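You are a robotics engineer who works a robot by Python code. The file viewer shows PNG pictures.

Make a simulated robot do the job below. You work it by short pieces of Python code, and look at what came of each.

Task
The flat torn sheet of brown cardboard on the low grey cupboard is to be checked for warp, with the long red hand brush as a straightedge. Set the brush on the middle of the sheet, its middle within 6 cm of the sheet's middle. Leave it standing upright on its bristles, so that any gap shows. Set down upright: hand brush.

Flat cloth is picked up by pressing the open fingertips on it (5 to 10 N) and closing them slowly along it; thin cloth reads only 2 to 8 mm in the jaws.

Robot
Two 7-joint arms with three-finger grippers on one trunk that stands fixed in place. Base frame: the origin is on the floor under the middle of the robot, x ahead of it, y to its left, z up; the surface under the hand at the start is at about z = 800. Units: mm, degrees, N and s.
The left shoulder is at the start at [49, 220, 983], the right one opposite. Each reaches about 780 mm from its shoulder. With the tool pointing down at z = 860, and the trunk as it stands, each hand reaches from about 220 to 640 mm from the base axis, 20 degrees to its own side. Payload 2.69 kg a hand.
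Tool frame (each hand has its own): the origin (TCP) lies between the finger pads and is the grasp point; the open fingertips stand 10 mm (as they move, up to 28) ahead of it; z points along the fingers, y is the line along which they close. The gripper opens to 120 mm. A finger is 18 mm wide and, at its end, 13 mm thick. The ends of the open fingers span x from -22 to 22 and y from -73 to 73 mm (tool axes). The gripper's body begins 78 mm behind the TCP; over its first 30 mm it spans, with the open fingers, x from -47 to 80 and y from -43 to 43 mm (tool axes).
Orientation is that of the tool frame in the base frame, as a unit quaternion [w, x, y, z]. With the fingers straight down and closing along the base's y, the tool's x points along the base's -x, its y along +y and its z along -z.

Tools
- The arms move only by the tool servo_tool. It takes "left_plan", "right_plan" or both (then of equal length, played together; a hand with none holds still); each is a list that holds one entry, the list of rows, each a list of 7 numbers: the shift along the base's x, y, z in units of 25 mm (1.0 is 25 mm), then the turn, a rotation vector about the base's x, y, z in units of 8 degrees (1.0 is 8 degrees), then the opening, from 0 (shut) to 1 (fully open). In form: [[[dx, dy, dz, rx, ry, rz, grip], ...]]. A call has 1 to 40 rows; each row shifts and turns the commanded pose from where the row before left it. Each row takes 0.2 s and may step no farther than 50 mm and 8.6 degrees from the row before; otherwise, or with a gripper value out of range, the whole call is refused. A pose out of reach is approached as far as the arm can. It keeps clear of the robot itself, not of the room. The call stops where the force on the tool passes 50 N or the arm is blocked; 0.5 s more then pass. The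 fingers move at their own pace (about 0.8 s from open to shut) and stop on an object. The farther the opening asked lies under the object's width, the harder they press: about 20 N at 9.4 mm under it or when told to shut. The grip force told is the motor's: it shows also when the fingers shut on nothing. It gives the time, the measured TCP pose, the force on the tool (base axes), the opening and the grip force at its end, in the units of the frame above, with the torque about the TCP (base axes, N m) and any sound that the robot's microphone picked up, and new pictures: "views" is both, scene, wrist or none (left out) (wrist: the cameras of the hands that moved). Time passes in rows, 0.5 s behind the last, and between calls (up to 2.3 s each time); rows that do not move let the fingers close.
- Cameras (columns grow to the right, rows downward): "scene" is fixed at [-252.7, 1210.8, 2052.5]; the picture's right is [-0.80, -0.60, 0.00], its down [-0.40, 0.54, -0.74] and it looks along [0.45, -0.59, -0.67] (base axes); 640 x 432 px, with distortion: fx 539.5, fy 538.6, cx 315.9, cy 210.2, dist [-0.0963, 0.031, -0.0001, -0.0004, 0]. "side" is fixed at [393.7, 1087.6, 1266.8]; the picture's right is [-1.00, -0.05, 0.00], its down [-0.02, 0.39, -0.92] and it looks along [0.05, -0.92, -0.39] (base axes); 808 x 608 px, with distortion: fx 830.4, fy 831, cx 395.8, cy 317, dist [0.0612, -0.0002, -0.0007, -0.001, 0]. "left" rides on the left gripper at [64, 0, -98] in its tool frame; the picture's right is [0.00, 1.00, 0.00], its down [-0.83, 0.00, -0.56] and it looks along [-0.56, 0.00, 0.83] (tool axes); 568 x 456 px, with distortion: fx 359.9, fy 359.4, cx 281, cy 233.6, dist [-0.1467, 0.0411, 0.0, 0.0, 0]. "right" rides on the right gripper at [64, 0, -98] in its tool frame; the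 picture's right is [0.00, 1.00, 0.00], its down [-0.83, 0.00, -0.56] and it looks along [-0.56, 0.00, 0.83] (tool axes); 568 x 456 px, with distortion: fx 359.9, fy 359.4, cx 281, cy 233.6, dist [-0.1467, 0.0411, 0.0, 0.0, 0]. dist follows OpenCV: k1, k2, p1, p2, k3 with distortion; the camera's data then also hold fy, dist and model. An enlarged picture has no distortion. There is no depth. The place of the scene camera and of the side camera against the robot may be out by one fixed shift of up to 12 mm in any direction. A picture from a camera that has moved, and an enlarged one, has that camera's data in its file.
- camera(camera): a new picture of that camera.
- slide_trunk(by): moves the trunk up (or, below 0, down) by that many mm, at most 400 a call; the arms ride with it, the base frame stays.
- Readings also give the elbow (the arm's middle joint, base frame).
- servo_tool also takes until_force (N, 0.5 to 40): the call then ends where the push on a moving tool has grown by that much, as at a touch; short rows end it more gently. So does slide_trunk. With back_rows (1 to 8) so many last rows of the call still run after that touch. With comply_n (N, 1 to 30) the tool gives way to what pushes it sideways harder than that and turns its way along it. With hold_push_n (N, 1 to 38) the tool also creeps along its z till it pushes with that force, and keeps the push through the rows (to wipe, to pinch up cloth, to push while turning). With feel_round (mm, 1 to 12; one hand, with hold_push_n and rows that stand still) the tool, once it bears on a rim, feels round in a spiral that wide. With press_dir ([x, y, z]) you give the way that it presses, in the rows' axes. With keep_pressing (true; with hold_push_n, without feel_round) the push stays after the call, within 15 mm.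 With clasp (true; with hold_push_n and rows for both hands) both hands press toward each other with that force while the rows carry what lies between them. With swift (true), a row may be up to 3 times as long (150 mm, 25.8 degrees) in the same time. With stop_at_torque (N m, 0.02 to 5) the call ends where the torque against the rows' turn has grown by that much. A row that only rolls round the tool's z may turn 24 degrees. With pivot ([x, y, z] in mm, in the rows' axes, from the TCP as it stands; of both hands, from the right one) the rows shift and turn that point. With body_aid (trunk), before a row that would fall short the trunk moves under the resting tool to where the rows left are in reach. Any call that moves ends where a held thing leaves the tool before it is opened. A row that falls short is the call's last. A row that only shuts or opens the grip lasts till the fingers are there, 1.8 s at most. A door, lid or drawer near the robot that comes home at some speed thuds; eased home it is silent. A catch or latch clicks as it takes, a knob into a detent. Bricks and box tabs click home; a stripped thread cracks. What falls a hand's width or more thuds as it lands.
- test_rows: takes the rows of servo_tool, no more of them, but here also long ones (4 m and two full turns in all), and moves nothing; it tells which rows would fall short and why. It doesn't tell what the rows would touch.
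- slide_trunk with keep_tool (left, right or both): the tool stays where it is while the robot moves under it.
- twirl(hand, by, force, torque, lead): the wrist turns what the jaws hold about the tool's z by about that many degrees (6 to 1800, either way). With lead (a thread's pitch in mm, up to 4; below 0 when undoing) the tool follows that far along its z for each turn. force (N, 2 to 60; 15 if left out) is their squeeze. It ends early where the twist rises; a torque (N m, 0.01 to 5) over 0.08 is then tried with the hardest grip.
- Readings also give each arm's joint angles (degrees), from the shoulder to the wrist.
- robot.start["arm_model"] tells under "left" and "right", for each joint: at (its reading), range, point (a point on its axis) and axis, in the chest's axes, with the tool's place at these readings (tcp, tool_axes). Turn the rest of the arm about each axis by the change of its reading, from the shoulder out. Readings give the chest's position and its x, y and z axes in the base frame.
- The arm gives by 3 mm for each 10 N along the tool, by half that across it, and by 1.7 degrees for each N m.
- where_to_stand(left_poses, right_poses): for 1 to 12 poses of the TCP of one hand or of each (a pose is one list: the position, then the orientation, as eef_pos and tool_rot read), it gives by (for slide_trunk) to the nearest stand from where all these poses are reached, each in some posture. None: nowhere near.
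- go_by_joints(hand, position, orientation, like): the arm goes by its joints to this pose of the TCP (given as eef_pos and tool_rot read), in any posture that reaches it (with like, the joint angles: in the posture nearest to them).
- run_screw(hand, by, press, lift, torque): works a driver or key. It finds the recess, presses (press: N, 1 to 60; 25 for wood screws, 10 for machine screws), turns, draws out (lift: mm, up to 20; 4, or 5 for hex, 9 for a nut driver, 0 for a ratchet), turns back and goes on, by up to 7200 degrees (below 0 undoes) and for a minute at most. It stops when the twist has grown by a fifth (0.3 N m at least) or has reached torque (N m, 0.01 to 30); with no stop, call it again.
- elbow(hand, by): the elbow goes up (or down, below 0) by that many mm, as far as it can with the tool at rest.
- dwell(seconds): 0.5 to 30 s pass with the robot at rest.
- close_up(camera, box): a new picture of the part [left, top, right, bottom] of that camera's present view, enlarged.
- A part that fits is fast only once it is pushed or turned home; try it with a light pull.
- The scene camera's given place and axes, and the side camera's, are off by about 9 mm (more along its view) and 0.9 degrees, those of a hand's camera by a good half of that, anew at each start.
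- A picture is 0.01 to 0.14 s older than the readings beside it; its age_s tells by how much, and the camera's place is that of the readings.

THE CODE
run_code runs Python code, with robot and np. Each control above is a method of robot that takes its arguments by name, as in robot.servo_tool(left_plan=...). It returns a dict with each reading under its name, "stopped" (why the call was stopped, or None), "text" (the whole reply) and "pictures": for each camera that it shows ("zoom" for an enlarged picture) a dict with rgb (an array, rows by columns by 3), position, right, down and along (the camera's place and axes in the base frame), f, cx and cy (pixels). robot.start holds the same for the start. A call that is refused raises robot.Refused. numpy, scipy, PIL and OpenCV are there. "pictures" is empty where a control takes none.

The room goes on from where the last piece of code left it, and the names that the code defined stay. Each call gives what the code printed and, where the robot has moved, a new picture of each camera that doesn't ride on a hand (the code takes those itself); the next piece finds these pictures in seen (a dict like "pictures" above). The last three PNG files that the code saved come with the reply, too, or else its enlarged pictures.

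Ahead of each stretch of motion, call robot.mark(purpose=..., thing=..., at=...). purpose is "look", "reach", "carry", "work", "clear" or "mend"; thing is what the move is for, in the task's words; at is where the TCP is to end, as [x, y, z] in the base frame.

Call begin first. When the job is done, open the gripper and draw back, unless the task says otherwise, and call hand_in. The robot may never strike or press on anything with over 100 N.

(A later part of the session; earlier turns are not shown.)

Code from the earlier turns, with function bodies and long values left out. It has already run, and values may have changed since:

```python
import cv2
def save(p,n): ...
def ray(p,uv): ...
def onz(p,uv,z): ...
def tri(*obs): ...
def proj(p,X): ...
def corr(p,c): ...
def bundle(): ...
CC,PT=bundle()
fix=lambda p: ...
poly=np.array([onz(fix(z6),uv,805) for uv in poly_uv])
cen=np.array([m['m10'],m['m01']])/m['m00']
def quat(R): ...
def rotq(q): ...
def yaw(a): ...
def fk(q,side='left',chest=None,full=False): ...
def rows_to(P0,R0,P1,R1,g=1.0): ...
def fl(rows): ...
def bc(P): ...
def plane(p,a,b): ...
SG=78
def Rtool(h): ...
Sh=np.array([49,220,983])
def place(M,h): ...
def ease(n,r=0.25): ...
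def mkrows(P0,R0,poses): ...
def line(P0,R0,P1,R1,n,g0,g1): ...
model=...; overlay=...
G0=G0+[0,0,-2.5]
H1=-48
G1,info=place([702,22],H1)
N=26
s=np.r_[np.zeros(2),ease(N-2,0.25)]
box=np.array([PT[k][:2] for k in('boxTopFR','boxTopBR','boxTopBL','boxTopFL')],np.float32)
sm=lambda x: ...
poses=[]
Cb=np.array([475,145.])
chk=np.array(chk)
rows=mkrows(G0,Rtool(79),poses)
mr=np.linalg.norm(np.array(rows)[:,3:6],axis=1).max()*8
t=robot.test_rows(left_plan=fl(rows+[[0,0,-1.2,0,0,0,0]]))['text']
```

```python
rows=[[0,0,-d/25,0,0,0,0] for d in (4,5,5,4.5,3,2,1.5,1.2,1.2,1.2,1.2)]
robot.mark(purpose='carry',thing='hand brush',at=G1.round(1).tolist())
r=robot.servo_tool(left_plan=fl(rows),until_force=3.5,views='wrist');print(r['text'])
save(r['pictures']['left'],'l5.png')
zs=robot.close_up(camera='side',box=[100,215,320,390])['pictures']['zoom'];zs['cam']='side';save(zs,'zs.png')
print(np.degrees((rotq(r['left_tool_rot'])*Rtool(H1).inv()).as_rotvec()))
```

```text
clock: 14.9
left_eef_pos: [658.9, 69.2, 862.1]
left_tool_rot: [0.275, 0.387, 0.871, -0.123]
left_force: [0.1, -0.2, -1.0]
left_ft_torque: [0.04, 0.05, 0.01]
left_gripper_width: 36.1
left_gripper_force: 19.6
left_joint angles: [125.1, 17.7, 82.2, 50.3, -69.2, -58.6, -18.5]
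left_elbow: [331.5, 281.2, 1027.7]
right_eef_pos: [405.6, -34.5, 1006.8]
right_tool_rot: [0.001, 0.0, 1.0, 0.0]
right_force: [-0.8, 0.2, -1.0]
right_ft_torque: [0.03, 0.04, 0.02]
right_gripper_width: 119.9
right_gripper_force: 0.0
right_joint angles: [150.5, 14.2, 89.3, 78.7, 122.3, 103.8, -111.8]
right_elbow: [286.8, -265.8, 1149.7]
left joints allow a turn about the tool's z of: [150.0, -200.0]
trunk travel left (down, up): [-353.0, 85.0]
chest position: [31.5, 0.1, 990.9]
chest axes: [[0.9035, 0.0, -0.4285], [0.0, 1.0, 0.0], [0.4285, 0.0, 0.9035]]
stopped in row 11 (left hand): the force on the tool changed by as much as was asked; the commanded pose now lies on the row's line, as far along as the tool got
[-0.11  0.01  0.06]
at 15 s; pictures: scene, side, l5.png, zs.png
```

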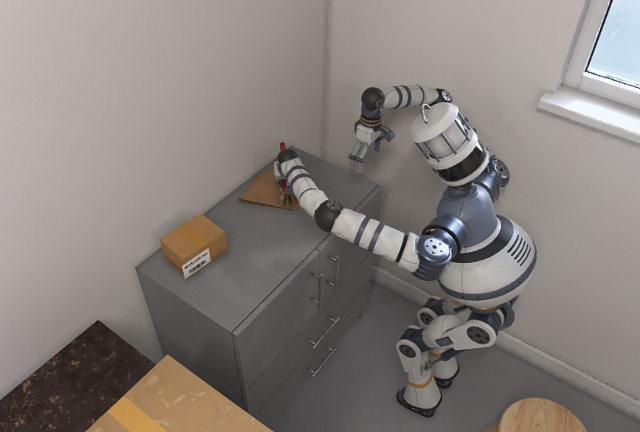

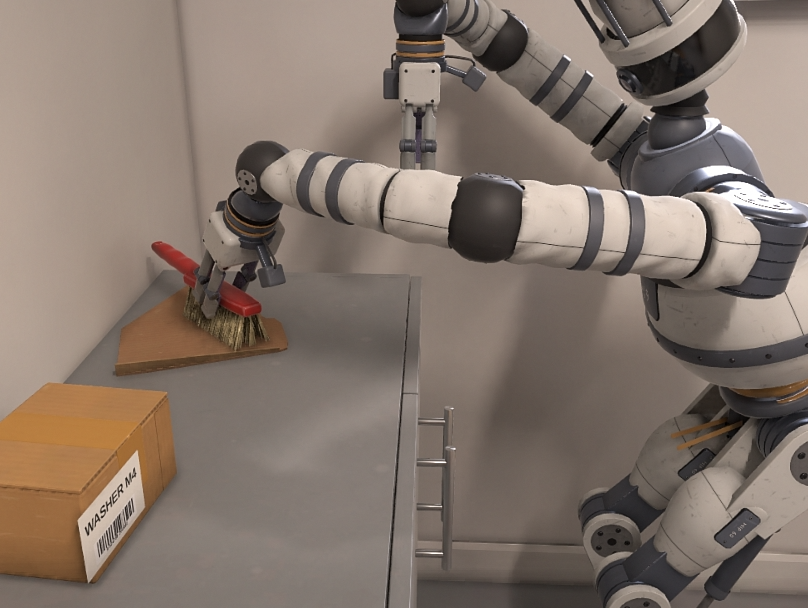

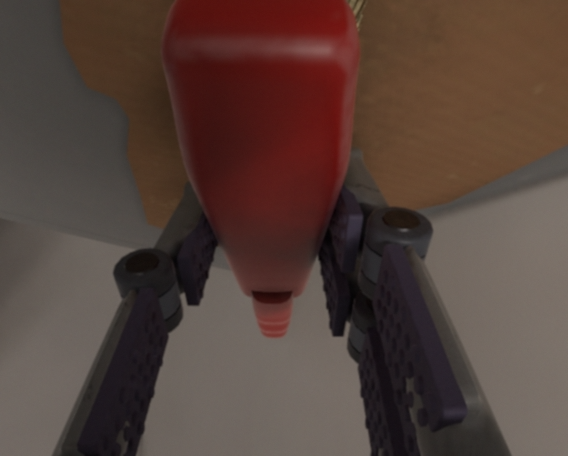

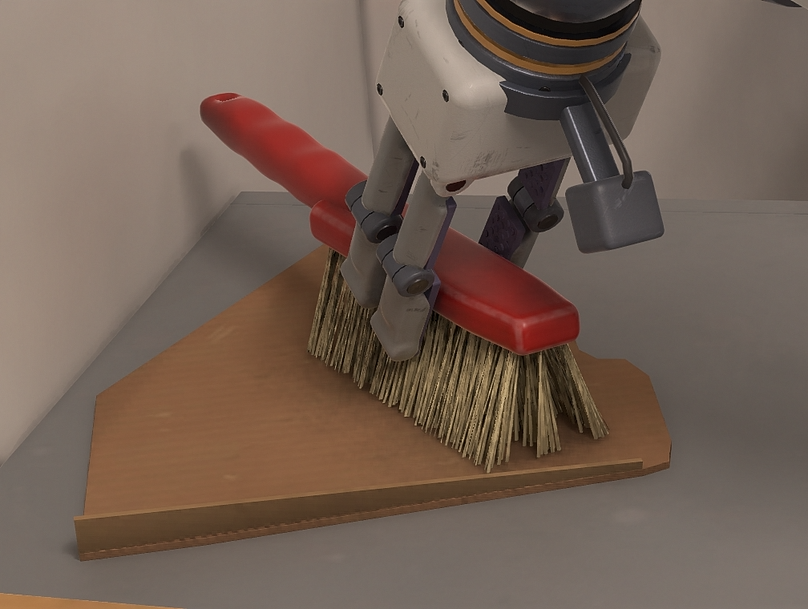

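```python
Pm=np.array(r['left_eef_pos']);Rt=Rtool(H1)
Pe=Pm-150*Rt.as_matrix()[:,2]
rows=[[0,0,0,0,0,0,g/120] for g in (40,50,62)]+mkrows(Pm,Rt,line(Pm,Rt,Pe,Rt,10,70/120,1))
t=robot.test_rows(left_plan=fl(rows))['text'];print(t)
if 'every row' in t:
    robot.mark(purpose='clear',thing='hand brush',at=Pe.round(1).tolist())
    r=robot.servo_tool(left_plan=fl(rows),views='wrist');print(r['text'])
    L6=r['pictures']['left'];L6['cam']='left';save(L6,'l6.png')
    zs=robot.close_up(camera='side',box=[100,215,320,390])['pictures']['zoom'];zs['cam']='side';save(zs,'zs.png')
    zr=robot.close_up(camera='right',box=[200,235,480,430])['pictures']['zoom'];zr['cam']='right';save(zr,'zr.png')
```

```text
every row is in reach
clock: 19.2
left_eef_pos: [602.6, 132.7, 986.9]
left_tool_rot: [0.278, 0.387, 0.871, -0.121]
left_force: [0.5, -0.4, 0.4]
left_ft_torque: [0.01, 0.0, 0.02]
left_gripper_width: 118.8
left_gripper_force: 0.0
left_joint angles: [139.9, 32.0, 84.1, 65.3, -65.8, -70.8, -13.8]
left_elbow: [290.6, 350.7, 1088.6]
right_eef_pos: [405.5, -34.4, 1006.8]
right_tool_rot: [0.001, 0.0, 1.0, 0.0]
right_force: [-0.3, -0.2, -0.7]
right_ft_torque: [0.01, -0.04, -0.01]
right_gripper_width: 119.9
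right_gripper_force: 0.0
right_joint angles: [150.4, 14.2, 89.3, 78.7, 122.3, 103.7, -111.8]
right_elbow: [288.4, -261.0, 1145.4]
left joints allow a turn about the tool's z of: [160.0, -240.0]
trunk travel left (down, up): [-353.0, 85.0]
chest position: [31.2, 0.1, 991.3]
chest axes: [[0.9039, 0.0, -0.4277], [0.0, 1.0, 0.0], [0.4277, 0.0, 0.9039]]
at 19 s; pictures: scene, side, l6.png, zs.png, zr.png
```

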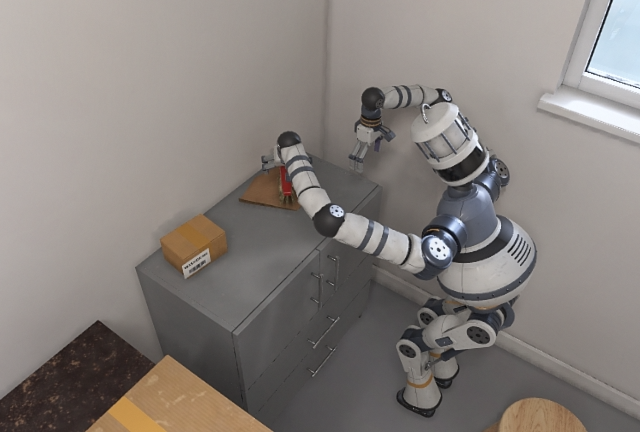

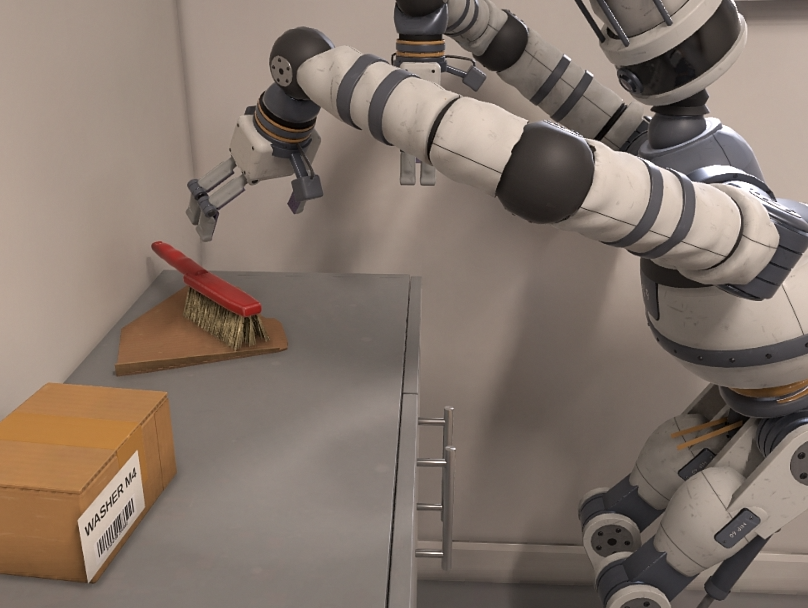

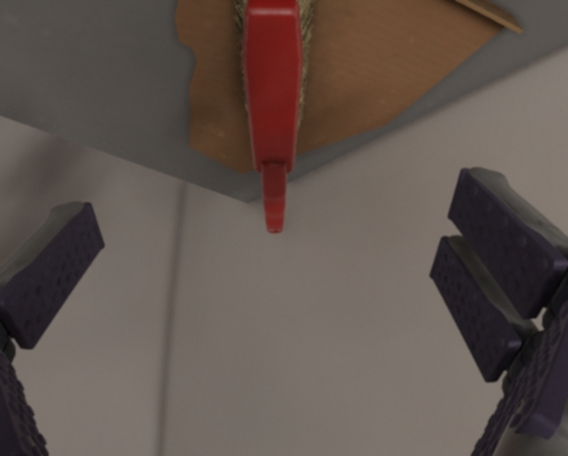

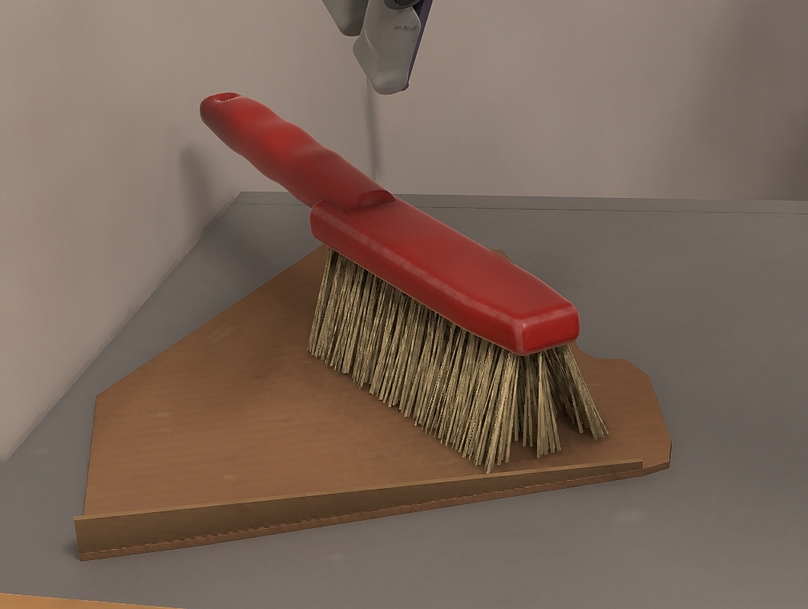

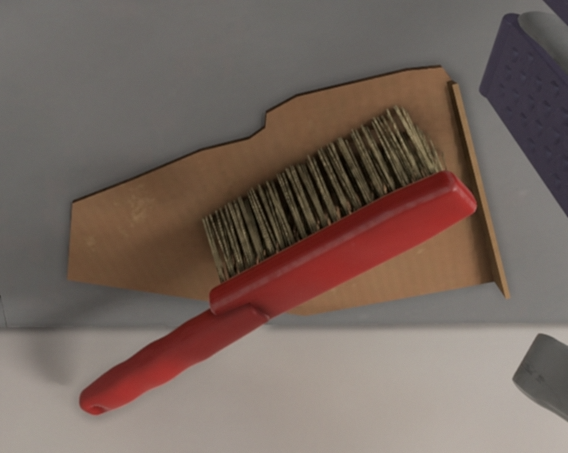

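```python
hole,e1=tri((fix(zs),(226,98)),(fix(zr),(97,409)))
tL,e2=tri((fix(zs),(521,323)),(fix(zr),(472,207)));tR,e3=tri((fix(zs),(574,310)),(fix(zr),(452,183)))
t_=(tL+tR)/2;a_=(hole-t_)[:2];a_/=np.linalg.norm(a_);mid=t_[:2]+a_*136
print(hole,tL,tR,e1,e2,e3);print('mid',mid,[round(float(np.linalg.norm(mid-c))) for c in (cen,[715,34],[686,53])])
print('sheet corners now',[onz(fix(zr),uv,805).round(0) for uv in [(68,278),(73,202),(441,68)]],poly[[0,1,9]].round(0))
```

```text
[788.5 -74.9 878.9] [619.6 128.9 861.7] [602.9 114.6 861. ] [0.3, 0.3] [0.6, 0.6] [0.9, 0.9]
mid [702.3   20.73] [36, 18, 36]
sheet corners now [array([757., -99., 805.]), array([679., -90., 805.]), array([571., 121., 805.])] [[ 758. -101.  805.]
 [ 680.  -90.  805.]
 [ 571.  121.  805.]]
at 19 s; pictures: none, as the robot has not moved
```

Request:
hand_in()

```text
Handed in.
```

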